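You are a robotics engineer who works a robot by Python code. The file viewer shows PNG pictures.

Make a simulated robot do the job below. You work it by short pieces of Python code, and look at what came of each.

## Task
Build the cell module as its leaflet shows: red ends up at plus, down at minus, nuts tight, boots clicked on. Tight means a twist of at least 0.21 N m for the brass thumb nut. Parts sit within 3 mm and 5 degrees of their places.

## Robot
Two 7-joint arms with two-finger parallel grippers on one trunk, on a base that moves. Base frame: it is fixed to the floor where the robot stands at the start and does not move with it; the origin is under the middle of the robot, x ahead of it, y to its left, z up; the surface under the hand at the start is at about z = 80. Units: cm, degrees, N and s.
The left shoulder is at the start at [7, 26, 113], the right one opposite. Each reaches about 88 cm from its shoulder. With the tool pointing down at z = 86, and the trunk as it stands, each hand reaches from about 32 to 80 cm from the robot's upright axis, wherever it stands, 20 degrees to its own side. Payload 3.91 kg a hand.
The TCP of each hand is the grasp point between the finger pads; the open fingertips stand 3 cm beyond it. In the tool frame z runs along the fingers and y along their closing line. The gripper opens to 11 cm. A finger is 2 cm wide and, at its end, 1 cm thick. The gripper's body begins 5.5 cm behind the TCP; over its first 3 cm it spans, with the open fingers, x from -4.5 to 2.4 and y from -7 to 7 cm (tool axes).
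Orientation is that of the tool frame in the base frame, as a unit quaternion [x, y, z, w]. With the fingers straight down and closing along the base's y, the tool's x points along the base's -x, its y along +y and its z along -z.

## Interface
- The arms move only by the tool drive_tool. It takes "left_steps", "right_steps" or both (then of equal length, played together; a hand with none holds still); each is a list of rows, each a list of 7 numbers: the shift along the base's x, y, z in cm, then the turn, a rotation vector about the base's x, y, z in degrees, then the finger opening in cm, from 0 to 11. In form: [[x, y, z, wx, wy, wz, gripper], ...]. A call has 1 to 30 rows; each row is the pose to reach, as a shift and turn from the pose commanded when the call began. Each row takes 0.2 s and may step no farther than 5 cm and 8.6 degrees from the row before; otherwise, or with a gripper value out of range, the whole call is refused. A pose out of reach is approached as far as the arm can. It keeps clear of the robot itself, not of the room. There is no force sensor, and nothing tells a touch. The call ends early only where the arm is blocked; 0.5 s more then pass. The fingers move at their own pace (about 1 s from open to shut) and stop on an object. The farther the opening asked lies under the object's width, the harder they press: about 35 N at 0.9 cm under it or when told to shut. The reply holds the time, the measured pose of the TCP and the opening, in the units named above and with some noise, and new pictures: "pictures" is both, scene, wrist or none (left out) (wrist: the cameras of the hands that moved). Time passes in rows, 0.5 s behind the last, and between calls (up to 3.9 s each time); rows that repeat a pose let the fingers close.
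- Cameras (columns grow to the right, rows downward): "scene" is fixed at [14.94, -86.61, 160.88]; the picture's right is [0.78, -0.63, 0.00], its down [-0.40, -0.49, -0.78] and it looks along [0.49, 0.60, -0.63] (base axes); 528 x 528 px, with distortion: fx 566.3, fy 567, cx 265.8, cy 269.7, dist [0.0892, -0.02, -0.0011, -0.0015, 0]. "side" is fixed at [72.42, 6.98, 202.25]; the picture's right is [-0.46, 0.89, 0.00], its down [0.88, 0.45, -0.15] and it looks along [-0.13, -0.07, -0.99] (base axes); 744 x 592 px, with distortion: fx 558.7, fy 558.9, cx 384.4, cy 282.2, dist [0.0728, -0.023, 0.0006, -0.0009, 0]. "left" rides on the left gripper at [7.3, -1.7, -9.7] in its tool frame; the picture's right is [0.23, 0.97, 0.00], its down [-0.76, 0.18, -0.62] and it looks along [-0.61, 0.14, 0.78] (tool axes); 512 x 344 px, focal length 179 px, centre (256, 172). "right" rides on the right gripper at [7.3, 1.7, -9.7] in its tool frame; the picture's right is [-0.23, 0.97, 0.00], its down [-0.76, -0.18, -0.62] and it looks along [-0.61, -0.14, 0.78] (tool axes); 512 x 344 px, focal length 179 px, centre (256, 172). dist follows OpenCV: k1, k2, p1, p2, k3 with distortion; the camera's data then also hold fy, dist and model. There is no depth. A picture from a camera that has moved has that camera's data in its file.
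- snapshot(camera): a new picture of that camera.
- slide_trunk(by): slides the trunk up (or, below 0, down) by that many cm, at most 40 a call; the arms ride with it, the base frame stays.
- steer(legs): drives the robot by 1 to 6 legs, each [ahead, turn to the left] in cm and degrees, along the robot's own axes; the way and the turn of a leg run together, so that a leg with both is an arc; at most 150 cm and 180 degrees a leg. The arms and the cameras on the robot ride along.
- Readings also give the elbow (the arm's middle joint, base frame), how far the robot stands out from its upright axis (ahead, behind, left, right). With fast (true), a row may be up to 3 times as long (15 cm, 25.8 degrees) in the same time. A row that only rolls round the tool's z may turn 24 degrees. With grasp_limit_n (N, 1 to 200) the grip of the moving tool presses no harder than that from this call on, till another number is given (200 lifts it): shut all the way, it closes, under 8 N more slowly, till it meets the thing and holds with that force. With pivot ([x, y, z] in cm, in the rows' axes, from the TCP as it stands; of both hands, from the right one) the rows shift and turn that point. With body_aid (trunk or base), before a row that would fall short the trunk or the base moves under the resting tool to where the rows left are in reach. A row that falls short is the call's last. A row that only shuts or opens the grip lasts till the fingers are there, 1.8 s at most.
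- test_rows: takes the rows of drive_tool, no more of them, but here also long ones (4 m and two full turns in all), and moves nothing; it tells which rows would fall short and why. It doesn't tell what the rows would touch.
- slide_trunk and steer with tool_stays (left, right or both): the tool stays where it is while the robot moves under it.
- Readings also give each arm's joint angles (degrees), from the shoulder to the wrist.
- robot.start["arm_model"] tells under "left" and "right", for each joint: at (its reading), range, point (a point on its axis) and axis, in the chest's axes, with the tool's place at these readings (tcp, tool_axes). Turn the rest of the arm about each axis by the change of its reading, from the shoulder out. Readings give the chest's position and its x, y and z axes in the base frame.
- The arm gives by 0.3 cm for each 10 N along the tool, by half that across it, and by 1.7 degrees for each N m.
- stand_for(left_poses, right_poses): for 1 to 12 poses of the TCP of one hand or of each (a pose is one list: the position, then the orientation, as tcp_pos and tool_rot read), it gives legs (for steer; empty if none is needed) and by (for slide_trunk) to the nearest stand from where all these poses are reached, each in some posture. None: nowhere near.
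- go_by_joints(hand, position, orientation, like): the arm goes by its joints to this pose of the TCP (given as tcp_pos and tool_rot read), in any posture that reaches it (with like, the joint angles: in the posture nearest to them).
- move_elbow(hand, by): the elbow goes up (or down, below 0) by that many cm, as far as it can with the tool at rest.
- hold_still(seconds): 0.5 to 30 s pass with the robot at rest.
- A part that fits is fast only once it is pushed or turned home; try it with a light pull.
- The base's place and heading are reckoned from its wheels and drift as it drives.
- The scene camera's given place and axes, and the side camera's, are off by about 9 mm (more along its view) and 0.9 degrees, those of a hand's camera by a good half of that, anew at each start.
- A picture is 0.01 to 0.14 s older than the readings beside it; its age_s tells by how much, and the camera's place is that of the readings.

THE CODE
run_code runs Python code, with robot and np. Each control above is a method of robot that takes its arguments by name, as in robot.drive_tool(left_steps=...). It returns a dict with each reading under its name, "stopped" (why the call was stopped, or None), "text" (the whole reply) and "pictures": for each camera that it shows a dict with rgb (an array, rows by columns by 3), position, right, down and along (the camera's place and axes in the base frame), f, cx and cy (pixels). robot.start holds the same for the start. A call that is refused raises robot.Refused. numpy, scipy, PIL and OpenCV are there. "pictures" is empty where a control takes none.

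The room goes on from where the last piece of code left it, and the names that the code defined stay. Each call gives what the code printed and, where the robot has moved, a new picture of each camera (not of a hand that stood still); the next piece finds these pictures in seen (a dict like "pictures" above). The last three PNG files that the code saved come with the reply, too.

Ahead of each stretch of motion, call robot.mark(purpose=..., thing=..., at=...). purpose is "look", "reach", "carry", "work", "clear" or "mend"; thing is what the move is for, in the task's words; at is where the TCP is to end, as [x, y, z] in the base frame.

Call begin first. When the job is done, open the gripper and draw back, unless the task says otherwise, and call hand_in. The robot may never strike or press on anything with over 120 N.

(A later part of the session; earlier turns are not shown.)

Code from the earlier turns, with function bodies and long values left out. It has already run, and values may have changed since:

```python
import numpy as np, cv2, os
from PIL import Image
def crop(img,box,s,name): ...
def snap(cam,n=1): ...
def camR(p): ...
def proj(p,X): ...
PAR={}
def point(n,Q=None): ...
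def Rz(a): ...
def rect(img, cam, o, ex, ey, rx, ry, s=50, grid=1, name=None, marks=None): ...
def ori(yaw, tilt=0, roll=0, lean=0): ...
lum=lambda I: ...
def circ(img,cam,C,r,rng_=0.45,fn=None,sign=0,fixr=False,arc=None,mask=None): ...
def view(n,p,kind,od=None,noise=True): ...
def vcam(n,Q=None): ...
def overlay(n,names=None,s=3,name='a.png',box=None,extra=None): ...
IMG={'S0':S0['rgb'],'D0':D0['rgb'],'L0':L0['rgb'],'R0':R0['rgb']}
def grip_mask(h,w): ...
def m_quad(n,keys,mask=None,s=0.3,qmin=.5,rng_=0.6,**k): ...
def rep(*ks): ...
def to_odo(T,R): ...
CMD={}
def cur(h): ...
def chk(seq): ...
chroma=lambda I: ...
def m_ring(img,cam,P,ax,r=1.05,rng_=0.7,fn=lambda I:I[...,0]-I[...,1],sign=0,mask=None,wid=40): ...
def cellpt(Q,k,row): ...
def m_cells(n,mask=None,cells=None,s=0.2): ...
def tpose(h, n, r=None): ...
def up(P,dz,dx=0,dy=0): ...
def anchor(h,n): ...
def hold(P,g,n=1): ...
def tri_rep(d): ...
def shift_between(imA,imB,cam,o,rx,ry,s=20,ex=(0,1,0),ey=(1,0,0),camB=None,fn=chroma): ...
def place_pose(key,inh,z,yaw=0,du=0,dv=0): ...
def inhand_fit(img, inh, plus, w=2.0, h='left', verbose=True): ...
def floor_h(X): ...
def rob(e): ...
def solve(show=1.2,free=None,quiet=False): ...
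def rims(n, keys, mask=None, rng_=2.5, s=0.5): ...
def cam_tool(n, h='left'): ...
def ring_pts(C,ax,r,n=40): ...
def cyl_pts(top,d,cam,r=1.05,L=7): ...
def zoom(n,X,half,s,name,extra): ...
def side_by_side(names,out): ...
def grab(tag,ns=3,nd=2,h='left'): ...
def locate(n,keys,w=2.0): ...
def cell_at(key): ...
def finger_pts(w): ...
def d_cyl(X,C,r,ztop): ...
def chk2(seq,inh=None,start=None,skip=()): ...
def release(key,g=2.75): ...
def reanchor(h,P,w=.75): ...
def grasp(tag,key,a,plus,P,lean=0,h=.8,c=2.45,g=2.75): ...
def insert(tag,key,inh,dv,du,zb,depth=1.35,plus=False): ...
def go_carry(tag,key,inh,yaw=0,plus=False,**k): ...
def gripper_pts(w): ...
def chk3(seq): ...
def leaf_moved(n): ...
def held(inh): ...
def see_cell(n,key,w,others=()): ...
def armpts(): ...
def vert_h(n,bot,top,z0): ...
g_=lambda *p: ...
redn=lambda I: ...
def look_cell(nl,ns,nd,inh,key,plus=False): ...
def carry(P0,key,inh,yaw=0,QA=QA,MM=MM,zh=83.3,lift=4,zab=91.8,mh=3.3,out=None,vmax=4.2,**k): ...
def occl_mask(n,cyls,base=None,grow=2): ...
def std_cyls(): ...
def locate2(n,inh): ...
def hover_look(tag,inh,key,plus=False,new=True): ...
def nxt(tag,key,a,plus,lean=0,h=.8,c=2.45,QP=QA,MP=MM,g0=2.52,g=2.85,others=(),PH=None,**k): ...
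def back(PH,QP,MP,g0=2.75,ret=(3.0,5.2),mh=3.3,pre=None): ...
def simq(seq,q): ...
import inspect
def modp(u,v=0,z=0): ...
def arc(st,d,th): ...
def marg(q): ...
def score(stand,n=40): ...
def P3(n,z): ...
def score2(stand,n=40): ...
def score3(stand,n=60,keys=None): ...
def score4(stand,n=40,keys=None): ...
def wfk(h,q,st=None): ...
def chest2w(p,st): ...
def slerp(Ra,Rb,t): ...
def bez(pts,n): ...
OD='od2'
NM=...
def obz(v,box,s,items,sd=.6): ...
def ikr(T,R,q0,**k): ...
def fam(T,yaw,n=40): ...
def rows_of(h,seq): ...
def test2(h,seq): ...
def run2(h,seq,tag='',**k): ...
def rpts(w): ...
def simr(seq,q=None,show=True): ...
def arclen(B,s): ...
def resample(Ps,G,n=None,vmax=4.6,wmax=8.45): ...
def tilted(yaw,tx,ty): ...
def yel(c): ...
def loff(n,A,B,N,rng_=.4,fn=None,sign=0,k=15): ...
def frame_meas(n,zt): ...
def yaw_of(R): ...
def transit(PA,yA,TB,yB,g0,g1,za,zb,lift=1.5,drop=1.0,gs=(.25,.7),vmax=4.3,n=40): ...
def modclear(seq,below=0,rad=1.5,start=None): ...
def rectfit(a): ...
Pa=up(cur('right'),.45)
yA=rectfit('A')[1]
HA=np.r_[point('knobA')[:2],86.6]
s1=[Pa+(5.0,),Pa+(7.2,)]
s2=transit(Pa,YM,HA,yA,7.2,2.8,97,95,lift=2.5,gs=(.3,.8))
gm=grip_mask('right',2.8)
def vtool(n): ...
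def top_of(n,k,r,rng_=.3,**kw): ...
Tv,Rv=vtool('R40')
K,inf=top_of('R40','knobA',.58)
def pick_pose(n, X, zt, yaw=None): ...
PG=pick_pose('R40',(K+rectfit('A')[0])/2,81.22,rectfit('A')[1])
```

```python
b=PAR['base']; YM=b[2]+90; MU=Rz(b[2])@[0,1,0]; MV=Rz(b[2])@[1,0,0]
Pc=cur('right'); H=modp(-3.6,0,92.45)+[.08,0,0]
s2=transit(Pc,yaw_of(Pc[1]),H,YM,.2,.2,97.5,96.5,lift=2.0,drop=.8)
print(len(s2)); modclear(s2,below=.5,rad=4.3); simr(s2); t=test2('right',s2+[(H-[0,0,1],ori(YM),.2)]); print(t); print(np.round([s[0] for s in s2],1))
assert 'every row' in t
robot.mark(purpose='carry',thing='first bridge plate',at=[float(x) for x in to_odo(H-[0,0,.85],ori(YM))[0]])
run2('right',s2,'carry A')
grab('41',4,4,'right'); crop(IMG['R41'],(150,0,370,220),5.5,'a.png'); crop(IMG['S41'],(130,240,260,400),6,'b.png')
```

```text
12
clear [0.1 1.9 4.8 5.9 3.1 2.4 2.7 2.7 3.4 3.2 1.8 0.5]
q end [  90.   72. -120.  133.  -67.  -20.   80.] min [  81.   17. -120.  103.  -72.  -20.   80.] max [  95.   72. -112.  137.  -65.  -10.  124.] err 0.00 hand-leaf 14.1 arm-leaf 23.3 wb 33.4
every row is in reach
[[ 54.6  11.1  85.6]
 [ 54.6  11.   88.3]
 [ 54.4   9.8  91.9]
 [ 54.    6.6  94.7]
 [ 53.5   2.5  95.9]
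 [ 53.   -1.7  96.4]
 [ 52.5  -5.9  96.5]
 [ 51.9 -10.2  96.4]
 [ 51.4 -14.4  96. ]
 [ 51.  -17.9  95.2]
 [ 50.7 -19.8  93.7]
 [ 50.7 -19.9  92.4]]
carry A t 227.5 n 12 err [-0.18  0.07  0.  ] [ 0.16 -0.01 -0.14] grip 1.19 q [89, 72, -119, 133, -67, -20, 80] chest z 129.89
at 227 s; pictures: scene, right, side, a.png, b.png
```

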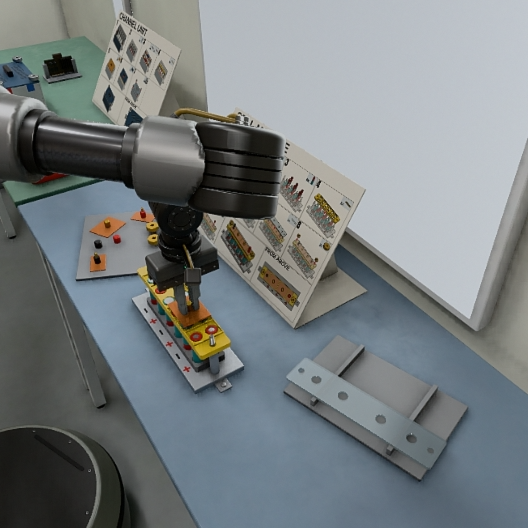

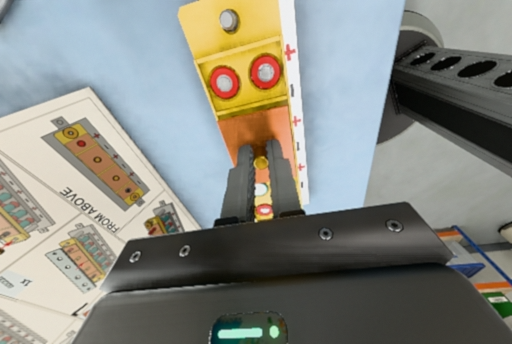

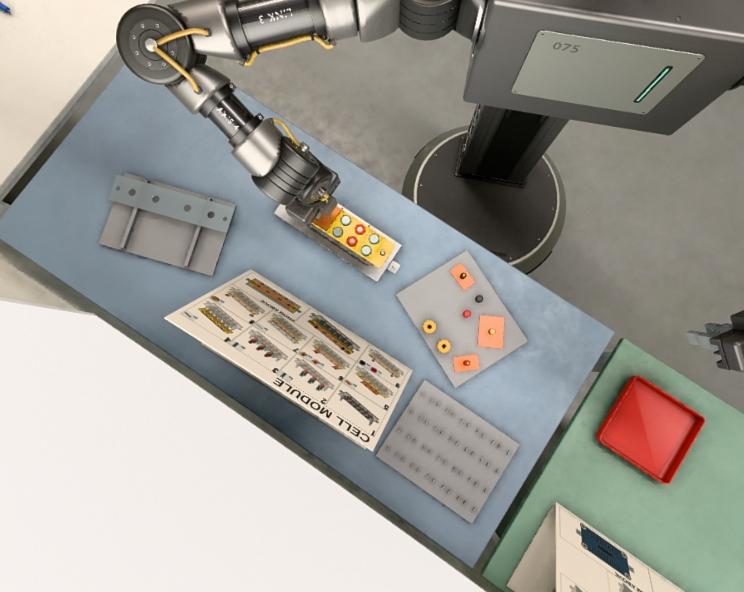

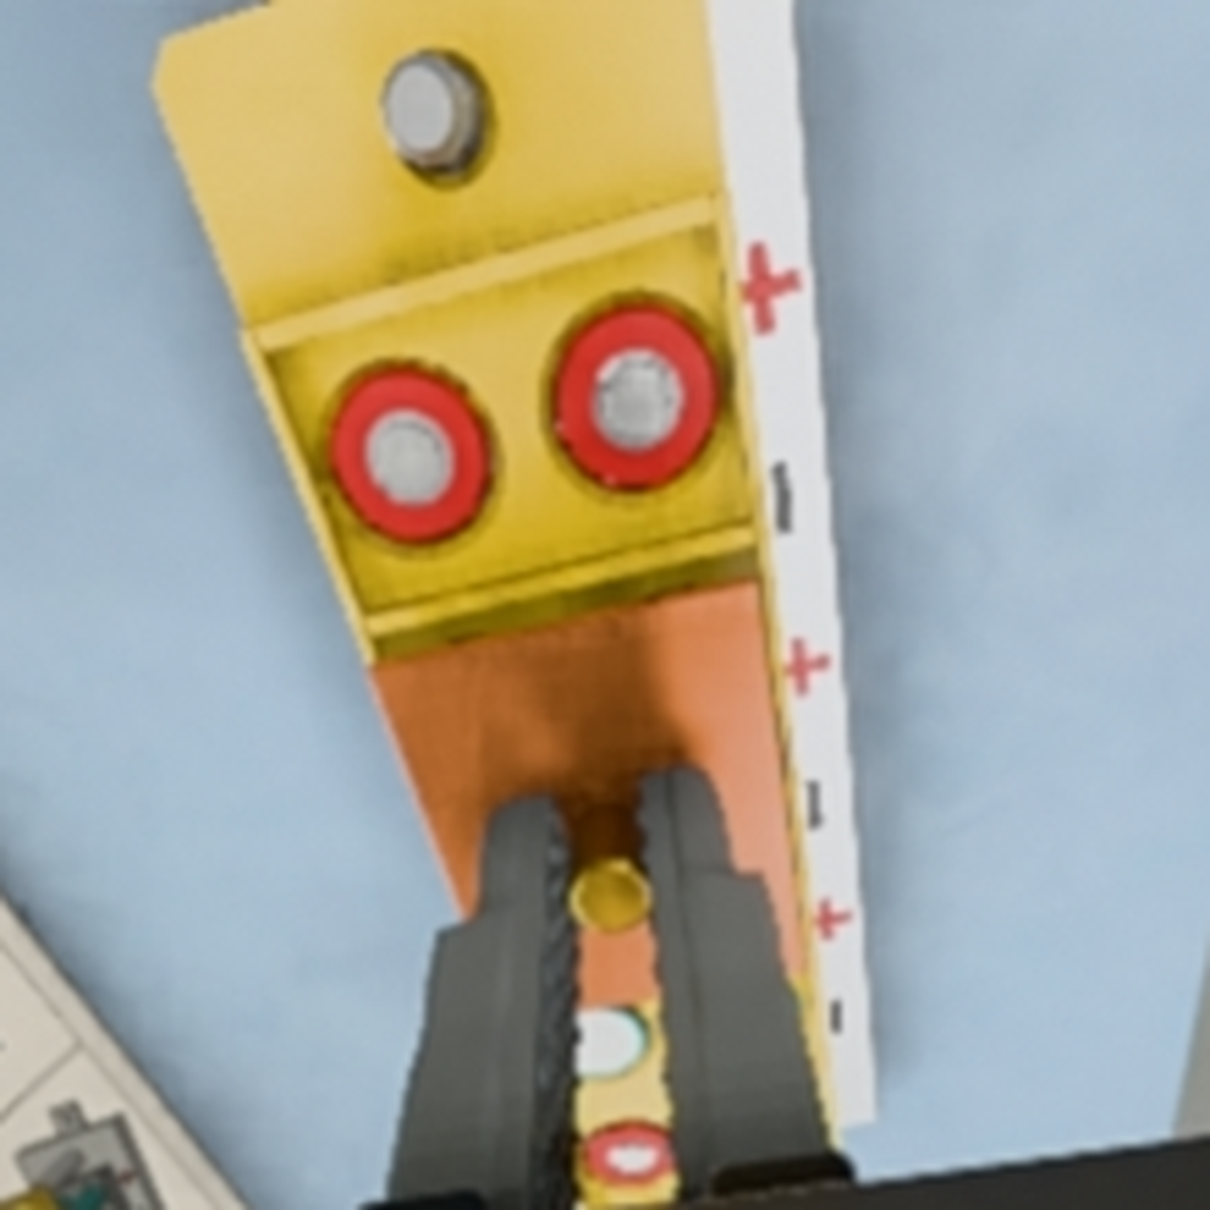

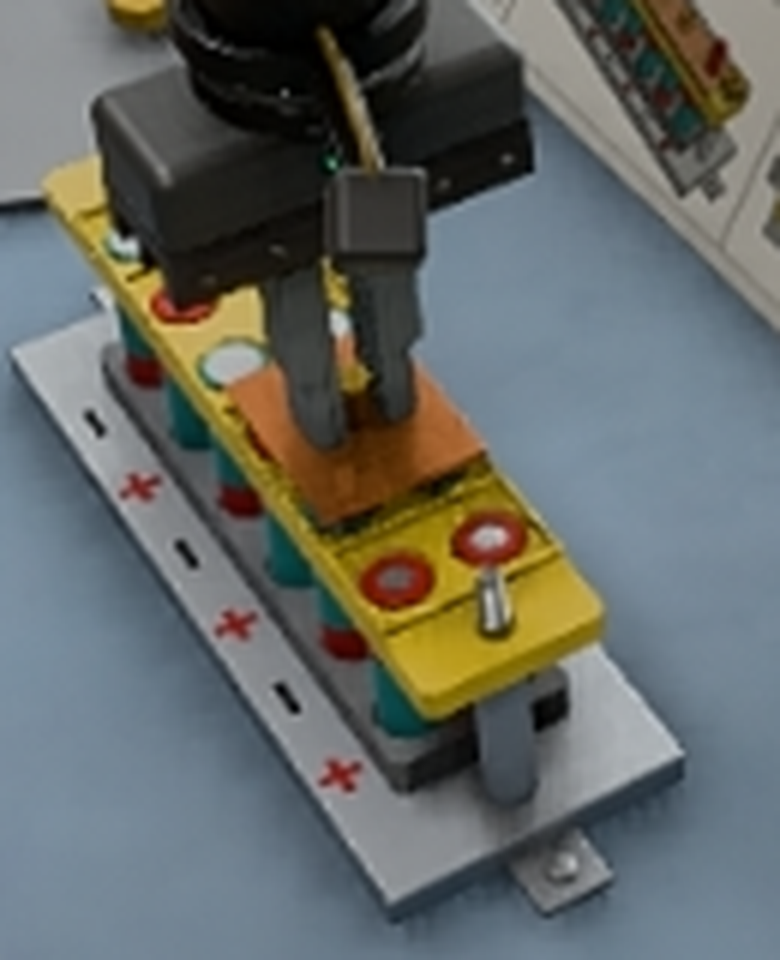

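```python
Tv,Rv=vtool('R41'); print(Tv); zp=Tv[2]-(84.13-80.99); ZW=88.45
a1=rect(IMG['R41'],vcam('R41'),modp(0,0,ZW),MU,MV,(-14,2),(-4,4),s=80,marks=[(-9,1.5,1.05),(-9,-1.5,1.05),(-12.2,0,.45)])
a2=rect(IMG['R41'],vcam('R41'),modp(0,0,zp),MU,MV,(-14,2),(-4,4),s=80)
Image.fromarray(np.vstack([a1,a2])).save('a.png')
def cop(c): return c[...,0]-c[...,1]
n='R41'
print('plate near',[loff(n,modp(a,-2.7,zp),modp(c,-2.7,zp),MV,.35,cop,1) for a,c in ((-6.7,-5),(-3,-.6))],'far',[loff(n,modp(a,2.7,zp),modp(c,2.7,zp),MV,.35,cop,-1) for a,c in ((-6.7,-5),(-4,-2.4))])
print('plate -u end',[loff(n,modp(-7,a,zp),modp(-7,c,zp),MU,.35,cop,1) for a,c in ((-2.4,-1),(1,2.4))],'+u end',loff(n,modp(-.2,-.1,zp),modp(-.2,.6,zp),MU,.4,cop,-1))
print('frame near',[loff(n,modp(a,-3,ZW),modp(c,-3,ZW),MV,.3,yel,1) for a,c in ((-10.5,-7.5),(-6,-1),(1,5))],'far',[loff(n,modp(a,3,ZW),modp(c,3,ZW),MV,.3,yel,-1) for a,c in ((-10.7,-9),(-9,-7.3))])
for u in (-10.8,-7.2):
    print('wall',u,[(loff(n,modp(u-.15,a,ZW),modp(u-.15,c,ZW),MU,.25,lum,1),loff(n,modp(u+.15,a,ZW),modp(u+.15,c,ZW),MU,.25,lum,-1)) for a,c in ((-2.5,-1),(1,2.5))])
```

```text
[ 50.59 -19.97  92.36]
plate near [(-0.035, 0.03), (-0.073, 0.05)] far [(-0.045, 0.01), (-0.033, 0.03)]
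plate -u end [(-0.013, 0.01), (-0.031, 0.01)] +u end (0.096, 0.03)
frame near [(0.066, 0.03), (0.029, 0.01), (0.017, 0.03)] far [(-0.169, 0.0), (-0.17, 0.0)]
wall -10.8 [((0.028, 0.0), (-0.036, 0.01)), ((0.028, 0.01), (-0.029, 0.01))]
wall -7.2 [((-0.034, 0.01), (-0.078, 0.01)), ((-0.021, 0.01), (-0.077, 0.01))]
at 227 s; pictures: a.png
```

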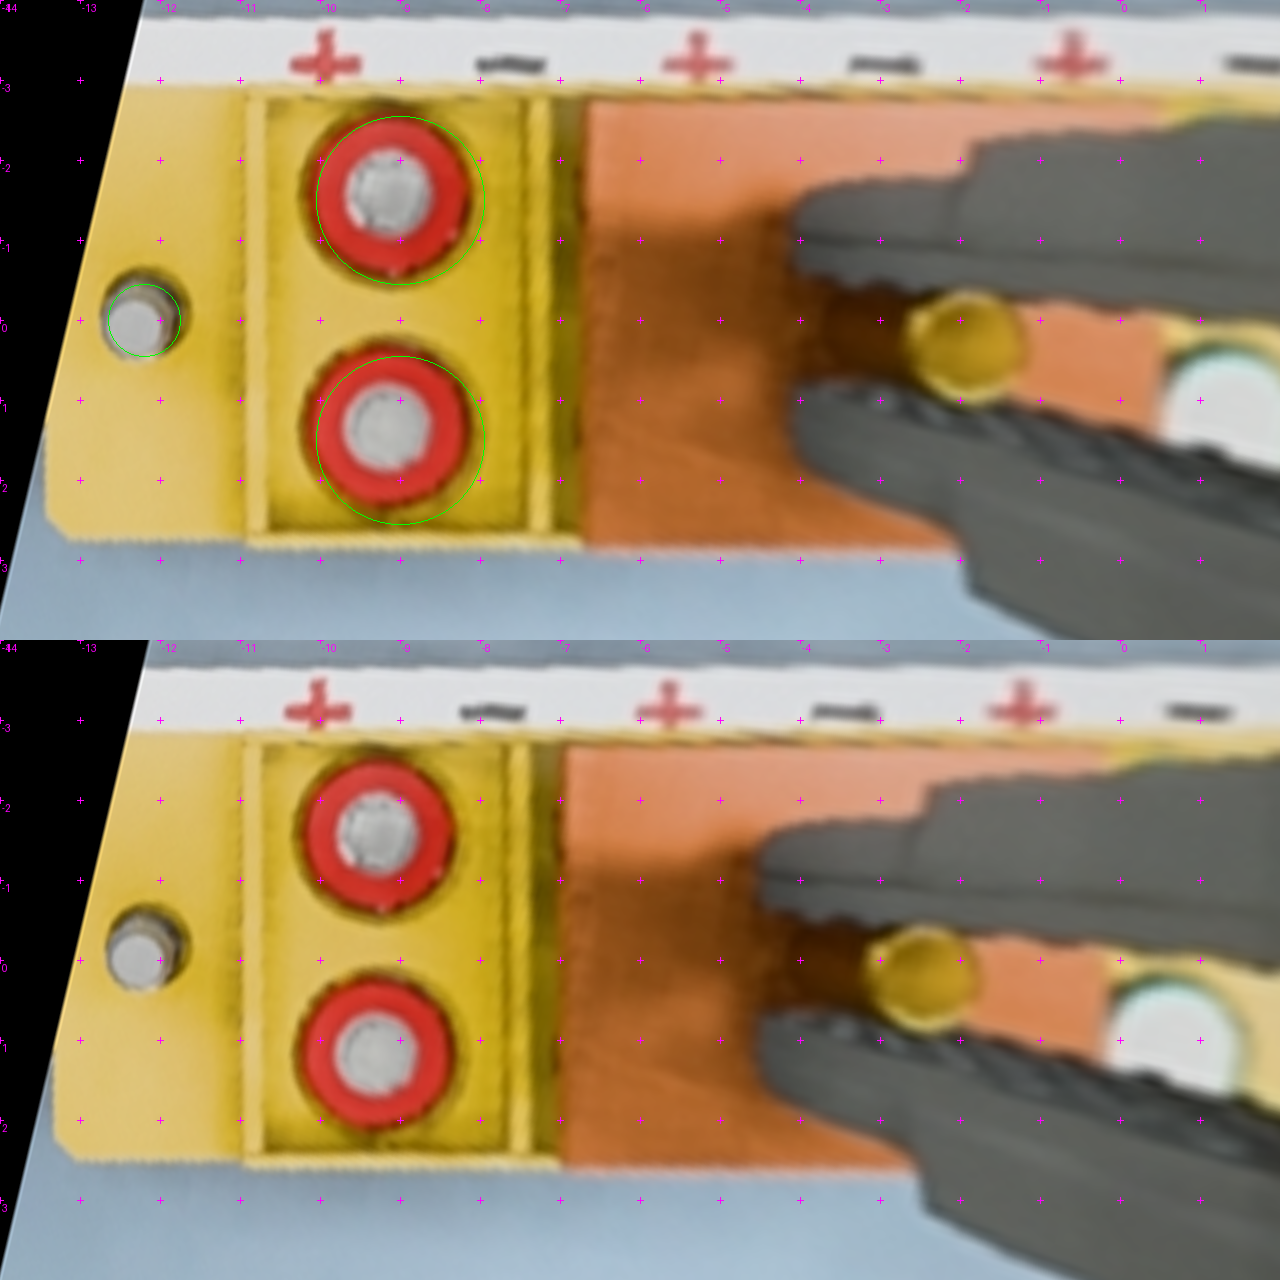

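```python
Pc=cur('right'); Pa=(Pc[0]+.04*MU,Pc[1])
run2('right',[up(Pa,dz)+(.2,) for dz in (-.3,-.6,-.9,-1.15)],'set A')
grab('42',4,4,'right'); T2,R2=tpose('right','R42'); print(T2)
zp=T2[2]-3.14
a1=rect(IMG['R42'],vcam('R42'),modp(0,0,88.3),MU,MV,(-14,2),(-4,4),s=80)
a2=rect(IMG['S42'],vcam('S42'),modp(0,0,88.3),MU,MV,(-14,2),(-4,4),s=80)
Image.fromarray(np.vstack([a1,a2])).save('a.png')
```

```text
set A t 228.4 n 4 err [-0.09 -0.06  0.38] [ 0.4 -0.1 -0.3] grip 1.19 q [88, 72, -120, 132, -65, -21, 79] chest z 129.99
[ 50.54 -19.88  91.67]
at 228 s; pictures: scene, right, side, a.png
```

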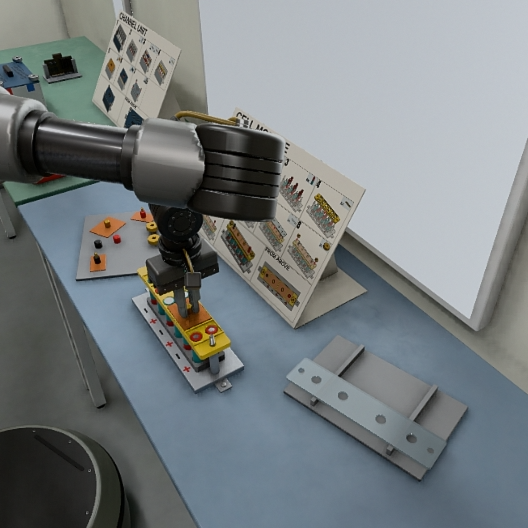

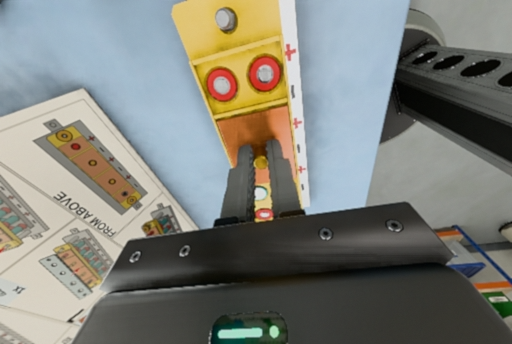

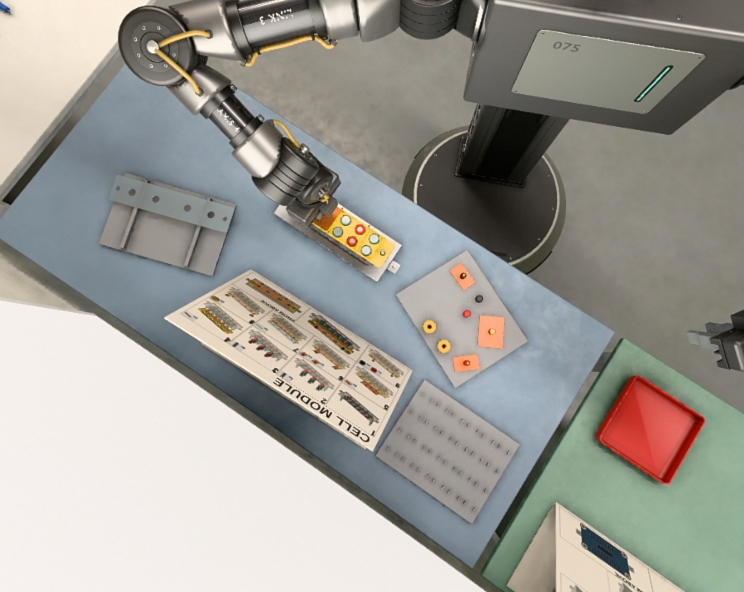

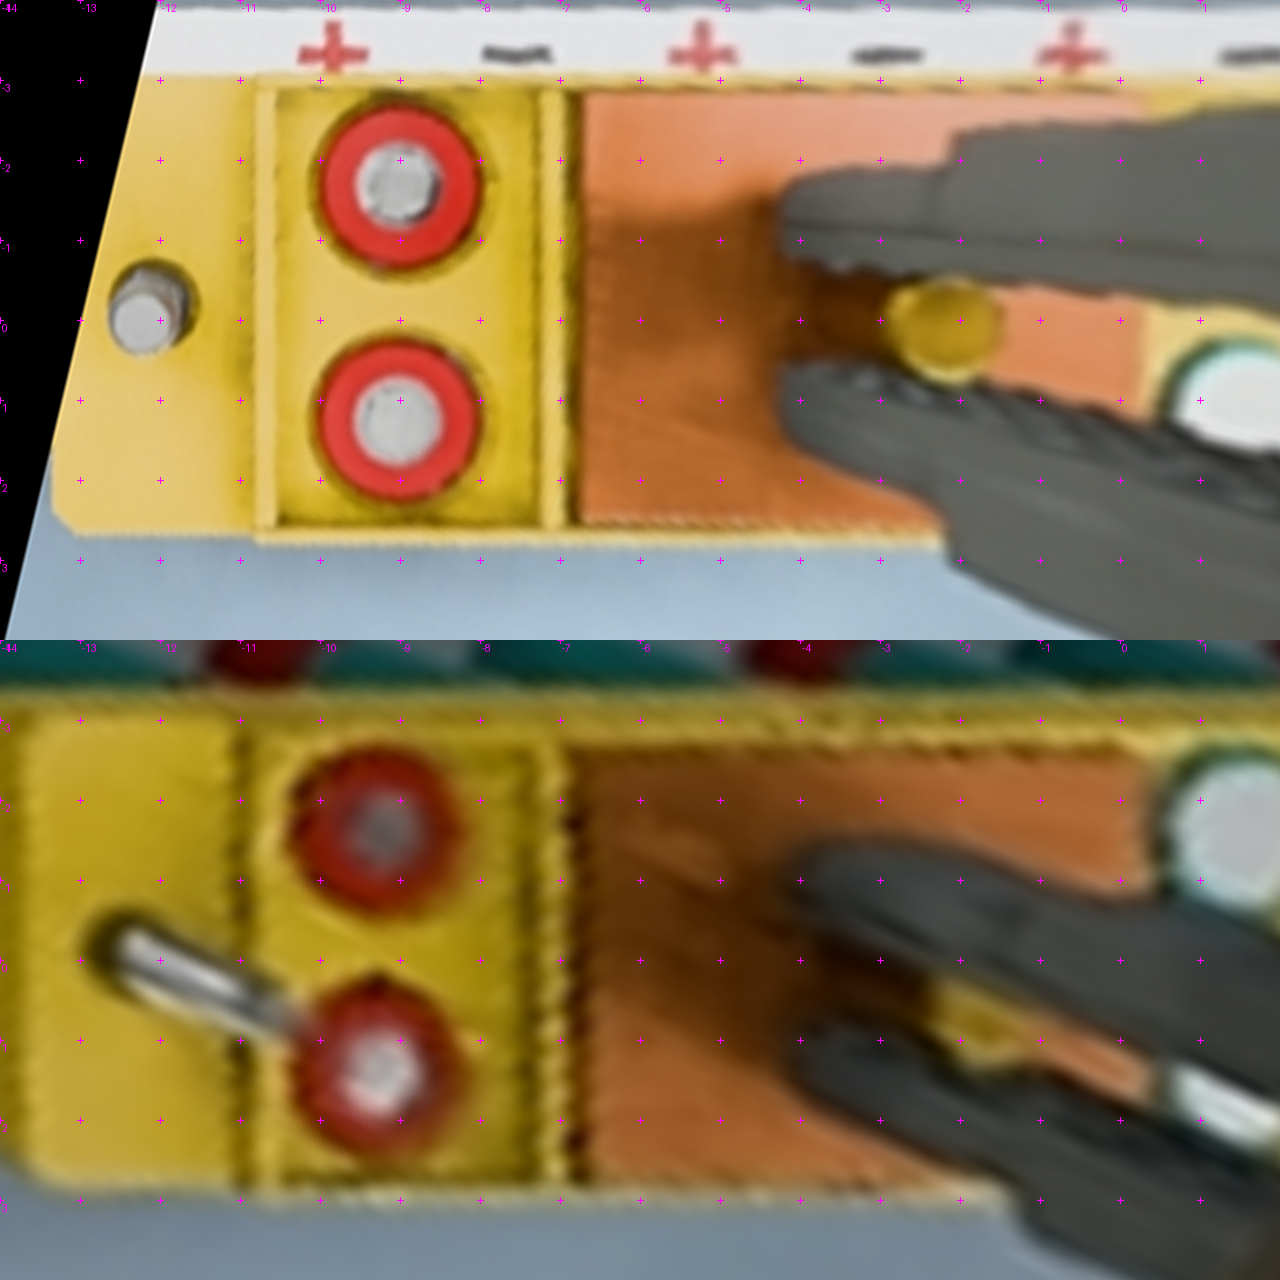

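```python
robot.mark(purpose='work',thing='first bridge plate',at=[float(x) for x in CMD['right'][0]])
Pc=cur('right'); 
seq=[(Pc[0]-.04*MU+[0,0,.3],Pc[1],.2),(Pc[0]-.11*MU+[0,0,.3],Pc[1],.2),(Pc[0]-.11*MU+[0,0,.1],Pc[1],.2),(Pc[0]-.11*MU+[0,0,-.1],Pc[1],.2)]
run2('right',seq,'seat A')
grab('43',4,4,'right'); T2,R2=tpose('right','R43'); print(T2)
a1=rect(IMG['R43'],vcam('R43'),modp(0,0,88.3),MU,MV,(-14,2),(-4,4),s=80)
a2=rect(IMG['S43'],vcam('S43'),modp(0,0,88.3),MU,MV,(-14,2),(-4,4),s=80)
Image.fromarray(np.vstack([a1,a2])).save('a.png')
```

```text
seat A t 229.4 n 4 err [-0.09  0.04  0.48] [ 0.4 -0.1 -0.3] grip 1.19 q [88, 72, -119, 132, -65, -21, 79] chest z 129.99
[ 50.53 -19.89  91.67]
at 229 s; pictures: scene, side, a.png
```

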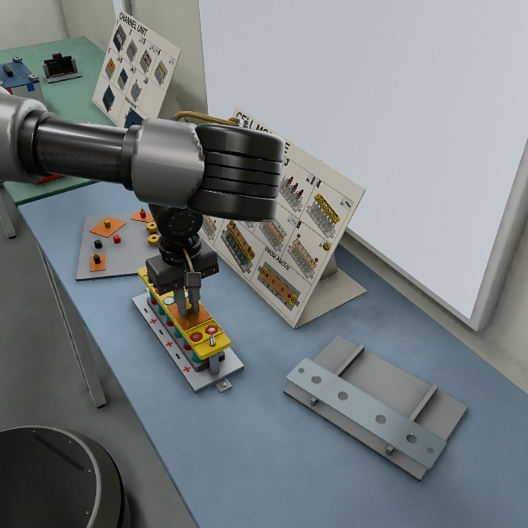

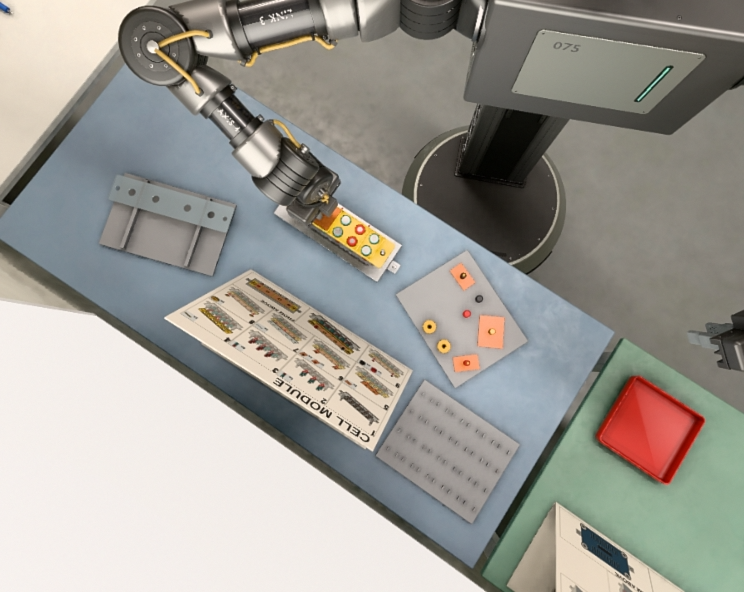

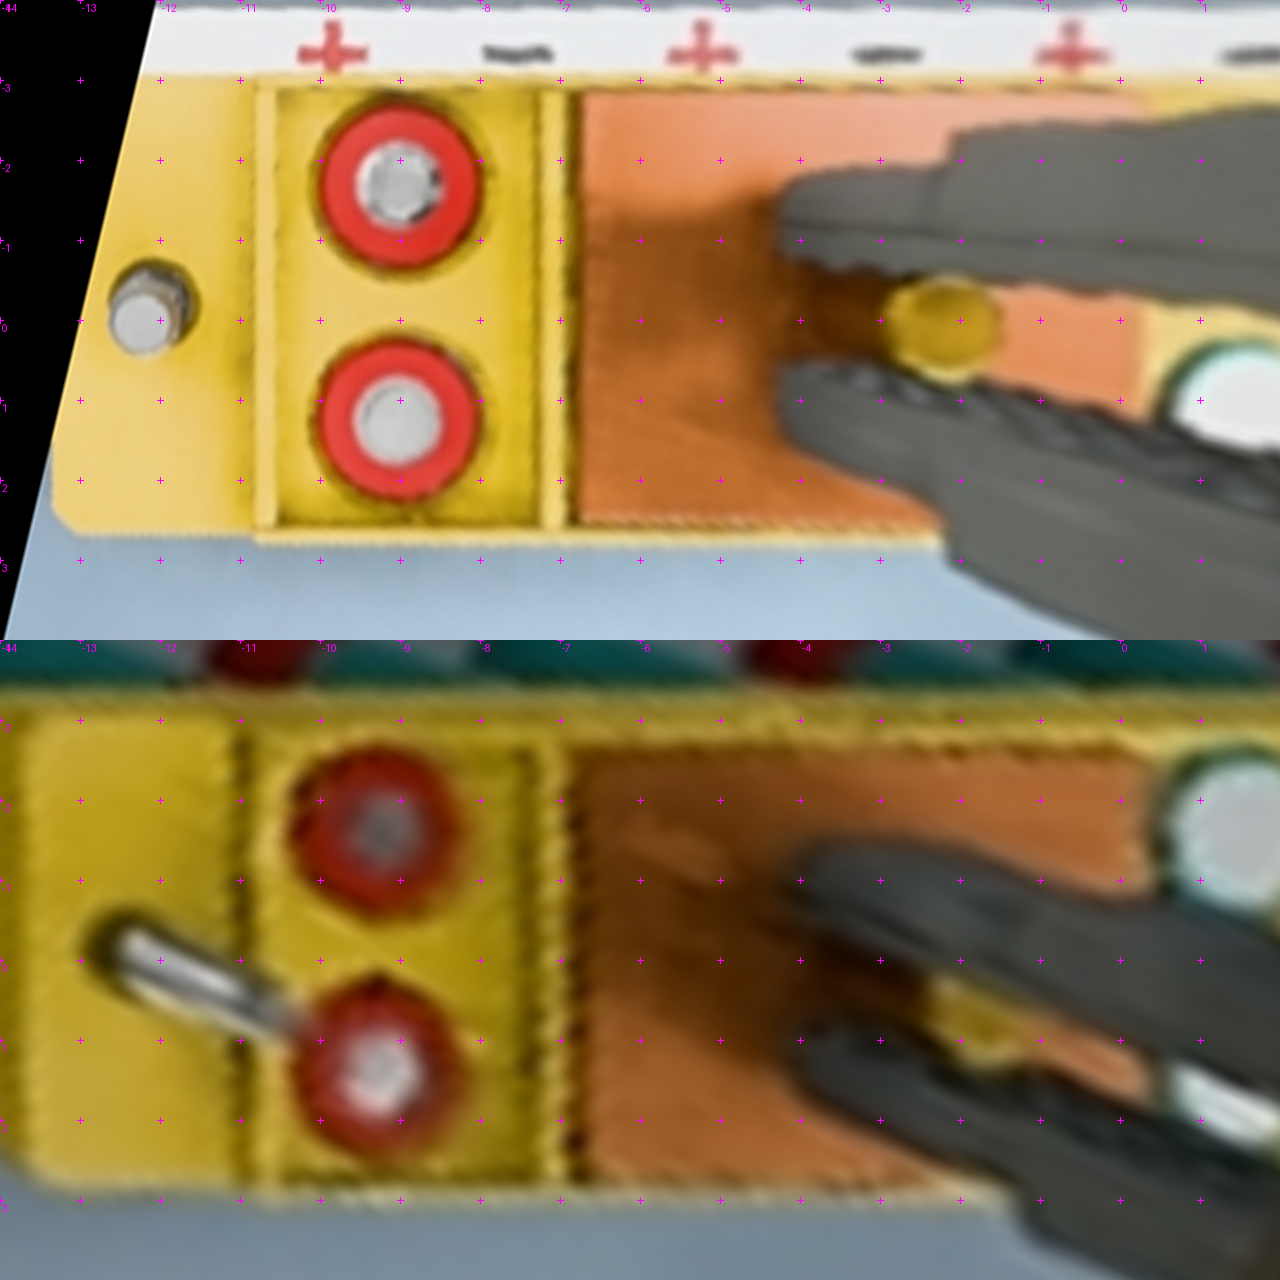

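```python
view('S44',snap('scene',20),'scene'); view('R44',snap('right',10),'right',OD); view('D44',snap('side',10),'side')
crop(IMG['S44'],(160,295,225,345),18,'a.png'); crop(IMG['S33'],(85,205,165,275),14,'b.png'); crop(IMG['R44'],(200,90,310,190),11,'c.png')
```

```text
at 229 s; pictures: a.png, b.png, c.png
```

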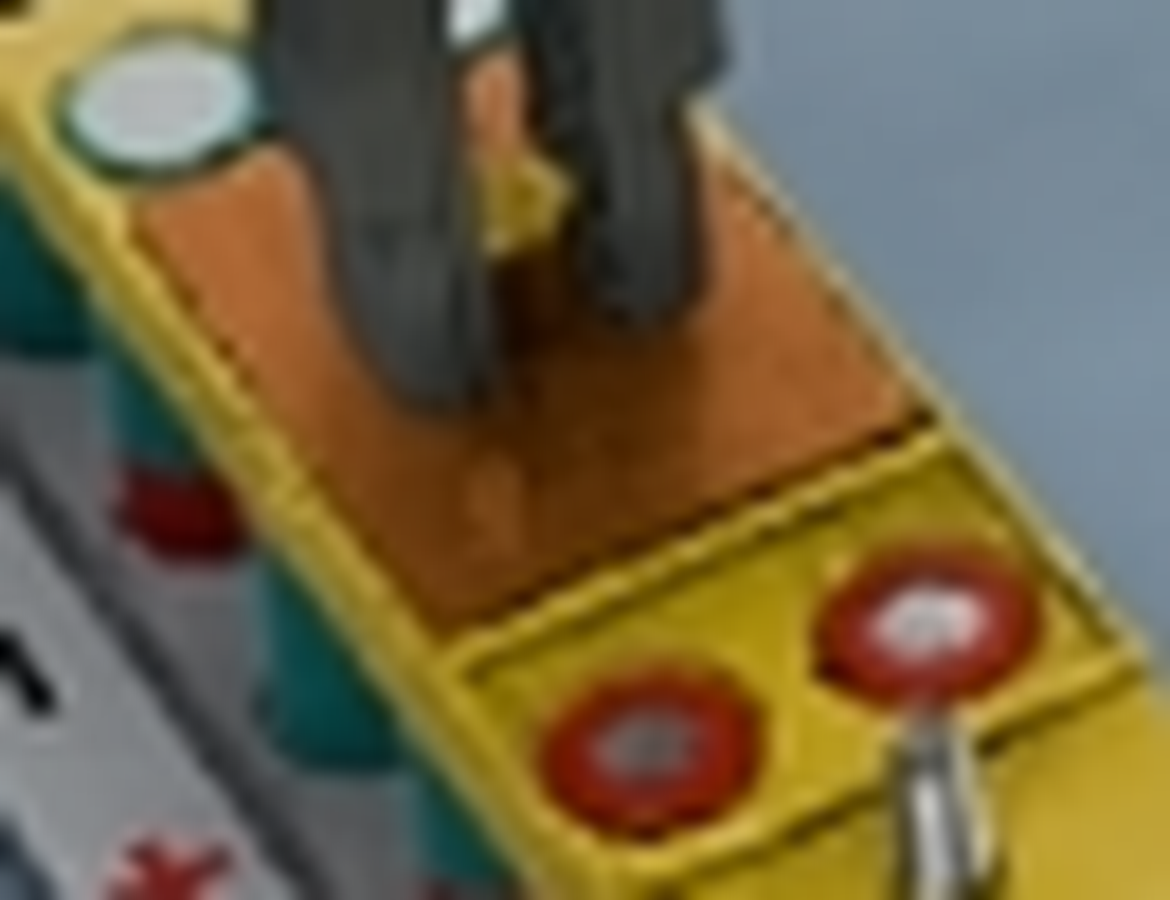

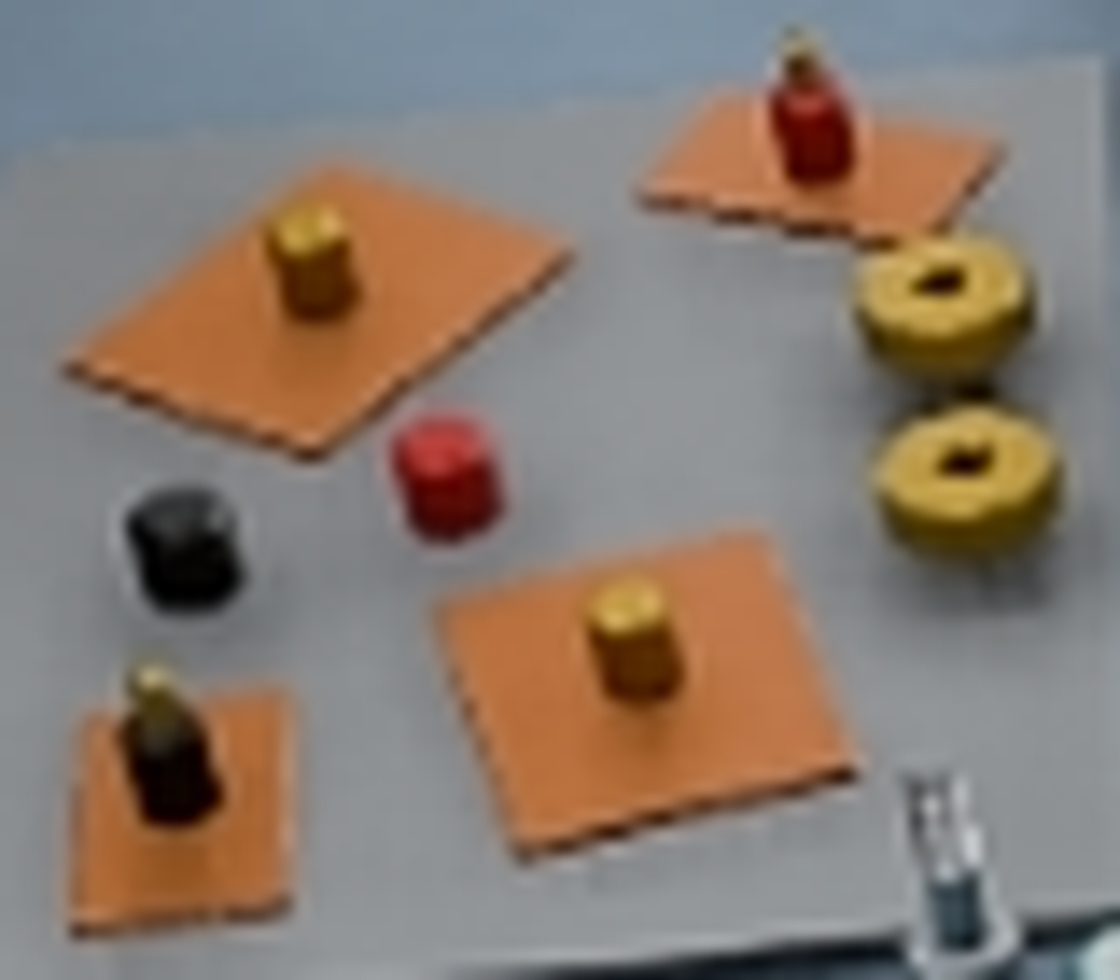

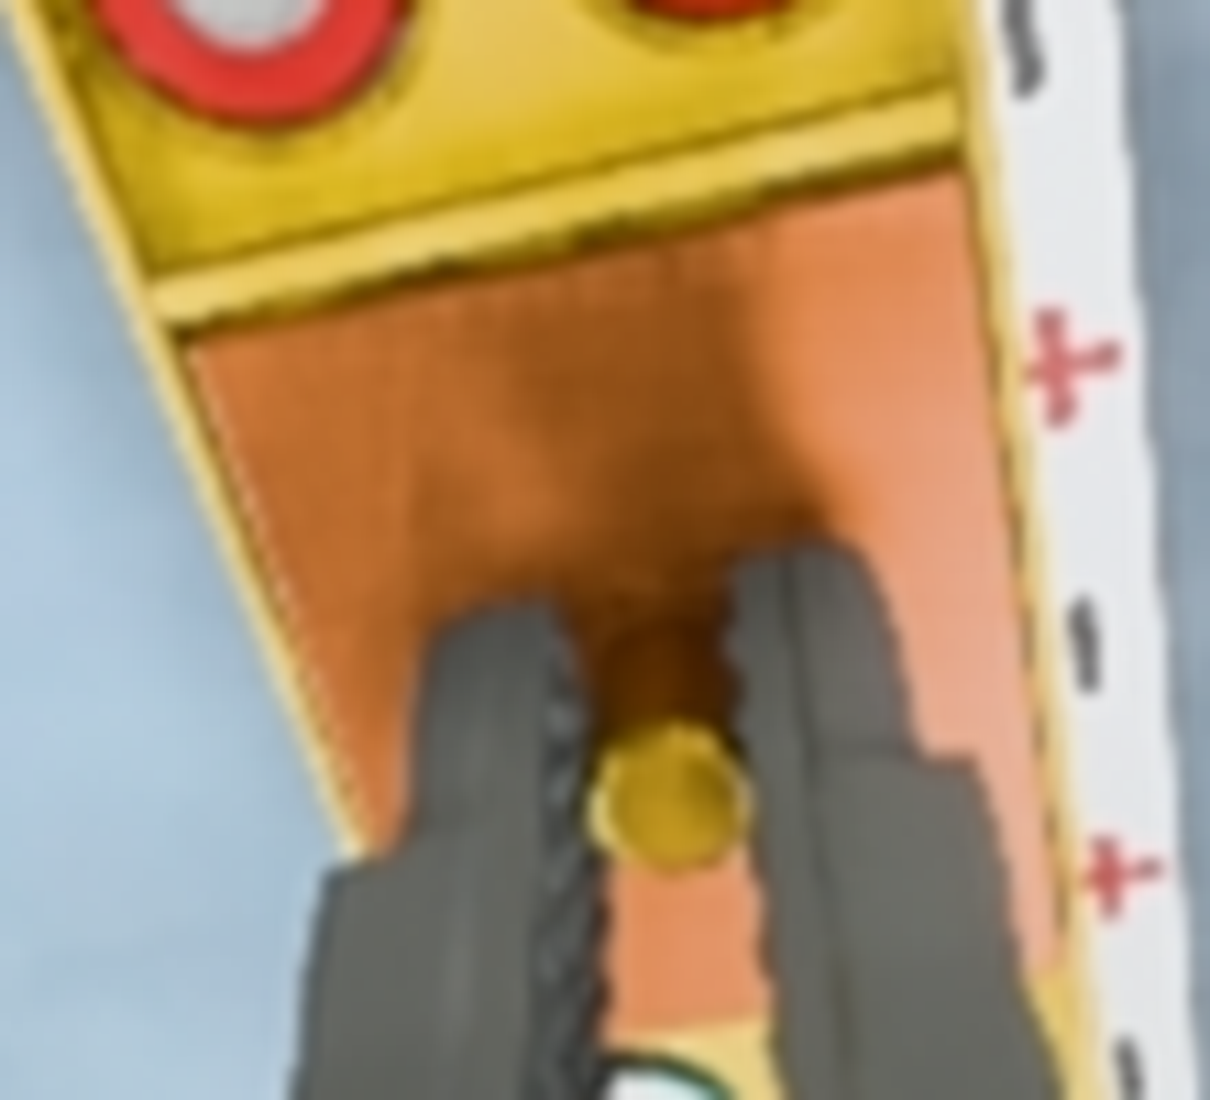

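```python
robot.mark(purpose='mend',thing='first bridge plate',at=[float(x) for x in CMD['right'][0]+[0,0,.65]])
Pc=cur('right')
run2('right',[up(Pc,.4)+(.2,),up(Pc,.68)+(.2,)],'ease A')
grab('45',4,0,'right'); T2,R2=tpose('right','R45'); print(T2)
def plate_meas(n,uc,zp,zw,L=3.4,W=2.7,wall=-7.2):
    o={}
    o['pn']=loff(n,modp(uc-L+.3,-W,zp),modp(uc+L-.5,-W,zp),MV,.3,cop,1)[0]; o['pf']=loff(n,modp(uc-L+.3,W,zp),modp(uc+.8,W,zp),MV,.3,cop,-1)[0]
    o['pe']=loff(n,modp(uc-L,-2.3,zp),modp(uc-L,2.3,zp),MU,.35,cop,1)[0]; o['pe2']=loff(n,modp(uc+L,-.1,zp),modp(uc+L,.5,zp),MU,.4,cop,-1)[0]
    o['fn']=loff(n,modp(uc-L-3,-2.93,zw),modp(uc+L,-2.93,zw),MV,.3,yel,1)[0]; o['ff']=loff(n,modp(uc-L-3.5,2.93,zw),modp(uc-L-.5,2.93,zw),MV,.3,yel,-1)[0]
    o['w']=[(loff(n,modp(u-.125,-2.3,zw),modp(u-.125,2.3,zw),MU,.25,lum,1)[0],loff(n,modp(u+.125,-2.3,zw),modp(u+.125,2.3,zw),MU,.25,lum,-1)[0]) for u in (wall-3.6,wall)]
    print(n,o); return o
for n in ('R41','R42','R45'): plate_meas(n,-3.6,vtool(n)[0][2]-3.14,88.3)
crop(IMG['R45'],(200,90,310,190),11,'c.png')
```

```text
ease A t 230.2 n 2 err [-0.19  0.14 -0.04] [ 0.16 -0.01 -0.46] grip 1.19 q [88, 72, -119, 132, -66, -21, 80] chest z 129.99
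[ 50.47 -19.86  91.87]
R41 {'pn': -0.068, 'pf': -0.039, 'pe': -0.025, 'pe2': 0.103, 'fn': -0.057, 'ff': -0.057, 'w': [(0.009, 0.003), (-0.004, -0.002)]}
R42 {'pn': -0.177, 'pf': -0.075, 'pe': 0.171, 'pe2': 0.27, 'fn': -0.142, 'ff': -0.154, 'w': [(0.115, 0.114), (0.101, 0.122)]}
R45 {'pn': -0.203, 'pf': -0.155, 'pe': 0.112, 'pe2': 0.234, 'fn': -0.191, 'ff': -0.192, 'w': [(0.133, 0.132), (0.118, 0.143)]}
at 230 s; pictures: scene, side, c.png
```

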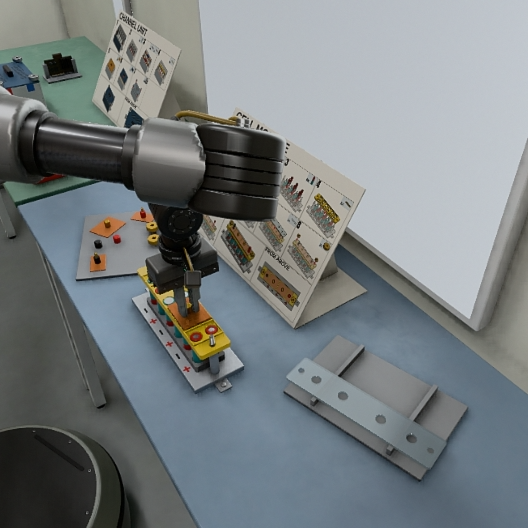

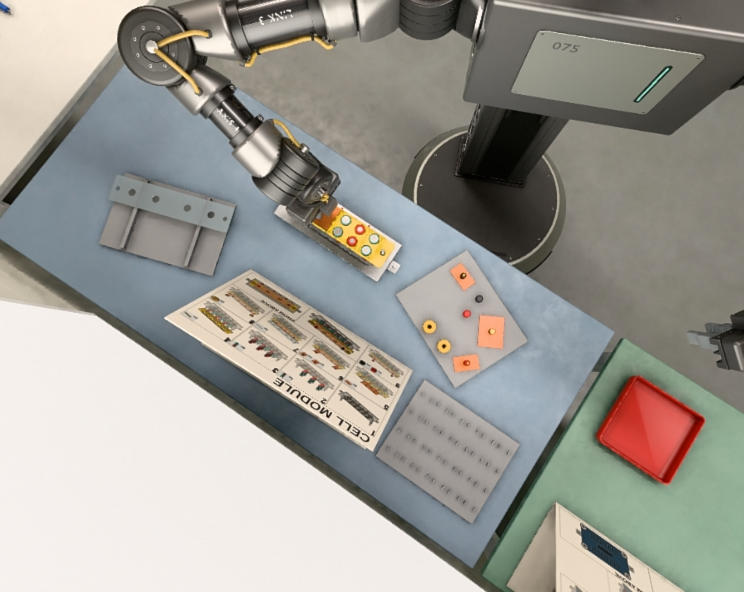

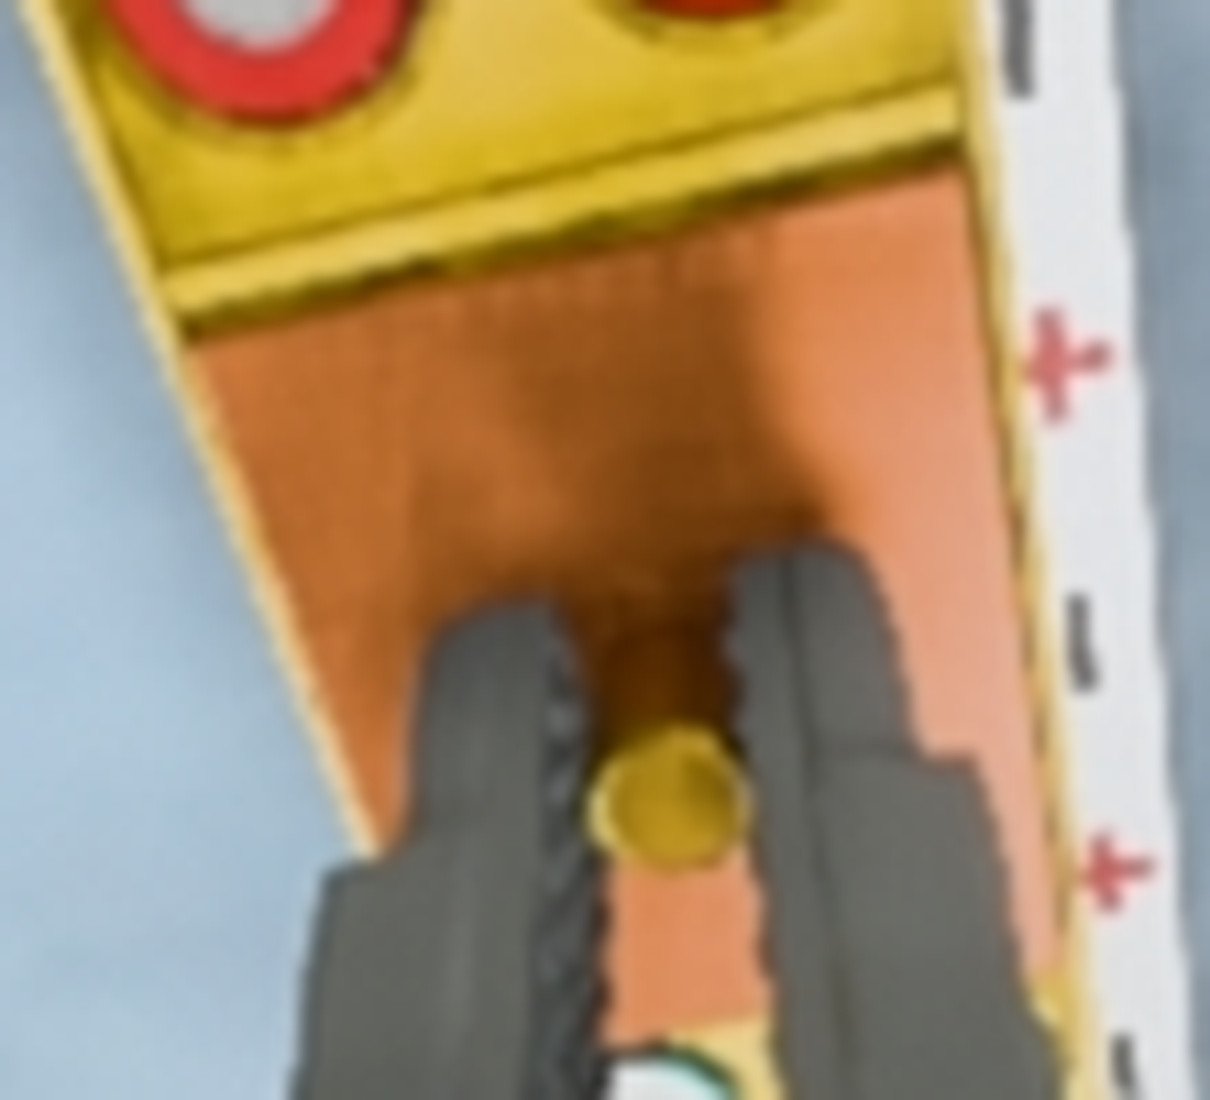

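```python
view('S45',snap('scene',12),'scene'); view('D45',snap('side',12),'side')
ims=[rect(IMG[n],vcam(n),modp(0,0,88.3),MU,MV,(-8.5,9),(-3.6,3.6),s=50) for n in ('D44','D45','S44','S40')]
Image.fromarray(np.vstack([np.hstack(ims[:2]),np.hstack(ims[2:])])).save('a.png')
def prof(n,us,v0,v1,z=88.3):
    V=np.linspace(v0,v1,15); X=np.array([[modp(u,v,z) for u in us] for v in V]); uv=proj(vcam(n),X.reshape(-1,3)).reshape(len(V),len(us),2).astype(np.float32)
    return cv2.remap(IMG[n].astype(np.float32),uv[...,0],uv[...,1],cv2.INTER_CUBIC).mean(0)
us=np.arange(-1,1.01,.1)
for n,v0,v1 in (('D44',2.0,2.6),('D45',2.0,2.6),('S44',-2.5,-2.1),('S45',-2.5,-2.1),('S40',-2.5,-2.1),('S40',-.3,.3)):
    p=prof(n,us,v0,v1); print(n,'R-G',np.round(p[:,0]-p[:,1]).astype(int)); print('    lum',np.round(p.mean(1)).astype(int))
us=np.arange(-8,-6,.1)
for n,v0,v1 in (('S44',-2.4,2.4),('S45',-2.4,2.4),('S40',-.3,.3),('R44',-2.3,2.3),('R45',-2.3,2.3)):
    p=prof(n,us,v0,v1); print(n,'R-G',np.round(p[:,0]-p[:,1]).astype(int)); print('    lum',np.round(p.mean(1)).astype(int))
```

```text
D44 R-G [71 72 73 74 74 73 71 67 63 58 53 50 47 46 45 44 43 39 34 28 22]
    lum [ 86  87  87  90  94  94  93  95 108 134 155 156 143 138 145 153 158 159 152 139 130]
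D45 R-G [68 69 70 71 70 69 65 61 56 51 48 46 46 46 46 45 43 40 35 30 24]
    lum [ 82  87  91  93  93  91  88  86  99 130 156 160 148 140 145 153 159 160 152 138 129]
S44 R-G [ 65  65  64  65  65  65  65  65  64  61  58  52  44  34  24  13   3  -4 -10 -14 -17]
    lum [104 106 105 105 105 106 107 107 105 106 109 109 105 100  96  95  88  74  68  79 104]
S45 R-G [ 63  62  62  62  62  62  62  62  62  61  60  57  52  46  37  28  17   7  -2  -9 -14]
    lum [106 105 105 105 107 110 112 111 107 108 113 115 115 113 109 101  87  71  65  77 103]
S40 R-G [ 40  36  33  31  30  29  28  27  25  23  21  18  14  10   5   0  -5 -10 -13 -16 -18]
    lum [124 129 132 136 135 124 100  75  72  97 134 160 165 154 135 114  93  73  66  75  99]
S40 R-G [30 30 30 29 29 28 28 27 27 26 26 25 25 24 24 23 22 21 20 19 19]
    lum [137 136 137 140 143 135 110  80  68  87 123 153 164 162 158 158 161 162 157 152 152]
S44 R-G [30 27 25 24 23 23 24 25 26 27 30 34 38 42 46 49 51 52 53 53]
    lum [ 97  97  96  92  82  68  62  73  99 115 102  69  47  47  59  69  72  71  70  70]
S45 R-G [30 27 25 24 23 23 23 23 23 24 25 28 32 36 41 45 48 51 52 52]
    lum [ 98  98  96  90  78  66  62  74  96 105  87  57  36  34  45  58  68  72  71  70]
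S40 R-G [30 29 29 28 28 27 27 27 27 27 27 27 26 26 25 23 22 20 18 16]
    lum [124 123 123 120 107  87  72  78 105 133 149 153 152 150 151 154 155 150 142 137]
R44 R-G [46 37 36 36 35 35 35 35 34 32 29 31 46 67 77 79 78 77 77 76]
    lum [122 145 150 151 144 141 136 105 155 178 160  91  67  97 120 117 114 111 110 110]
R45 R-G [49 38 36 35 35 35 35 34 35 33 30 28 37 58 72 77 77 76 76 76]
    lum [117 139 148 149 143 139 138 108 139 167 159  93  65  79 110 116 114 111 108 108]
at 230 s; pictures: a.png
```

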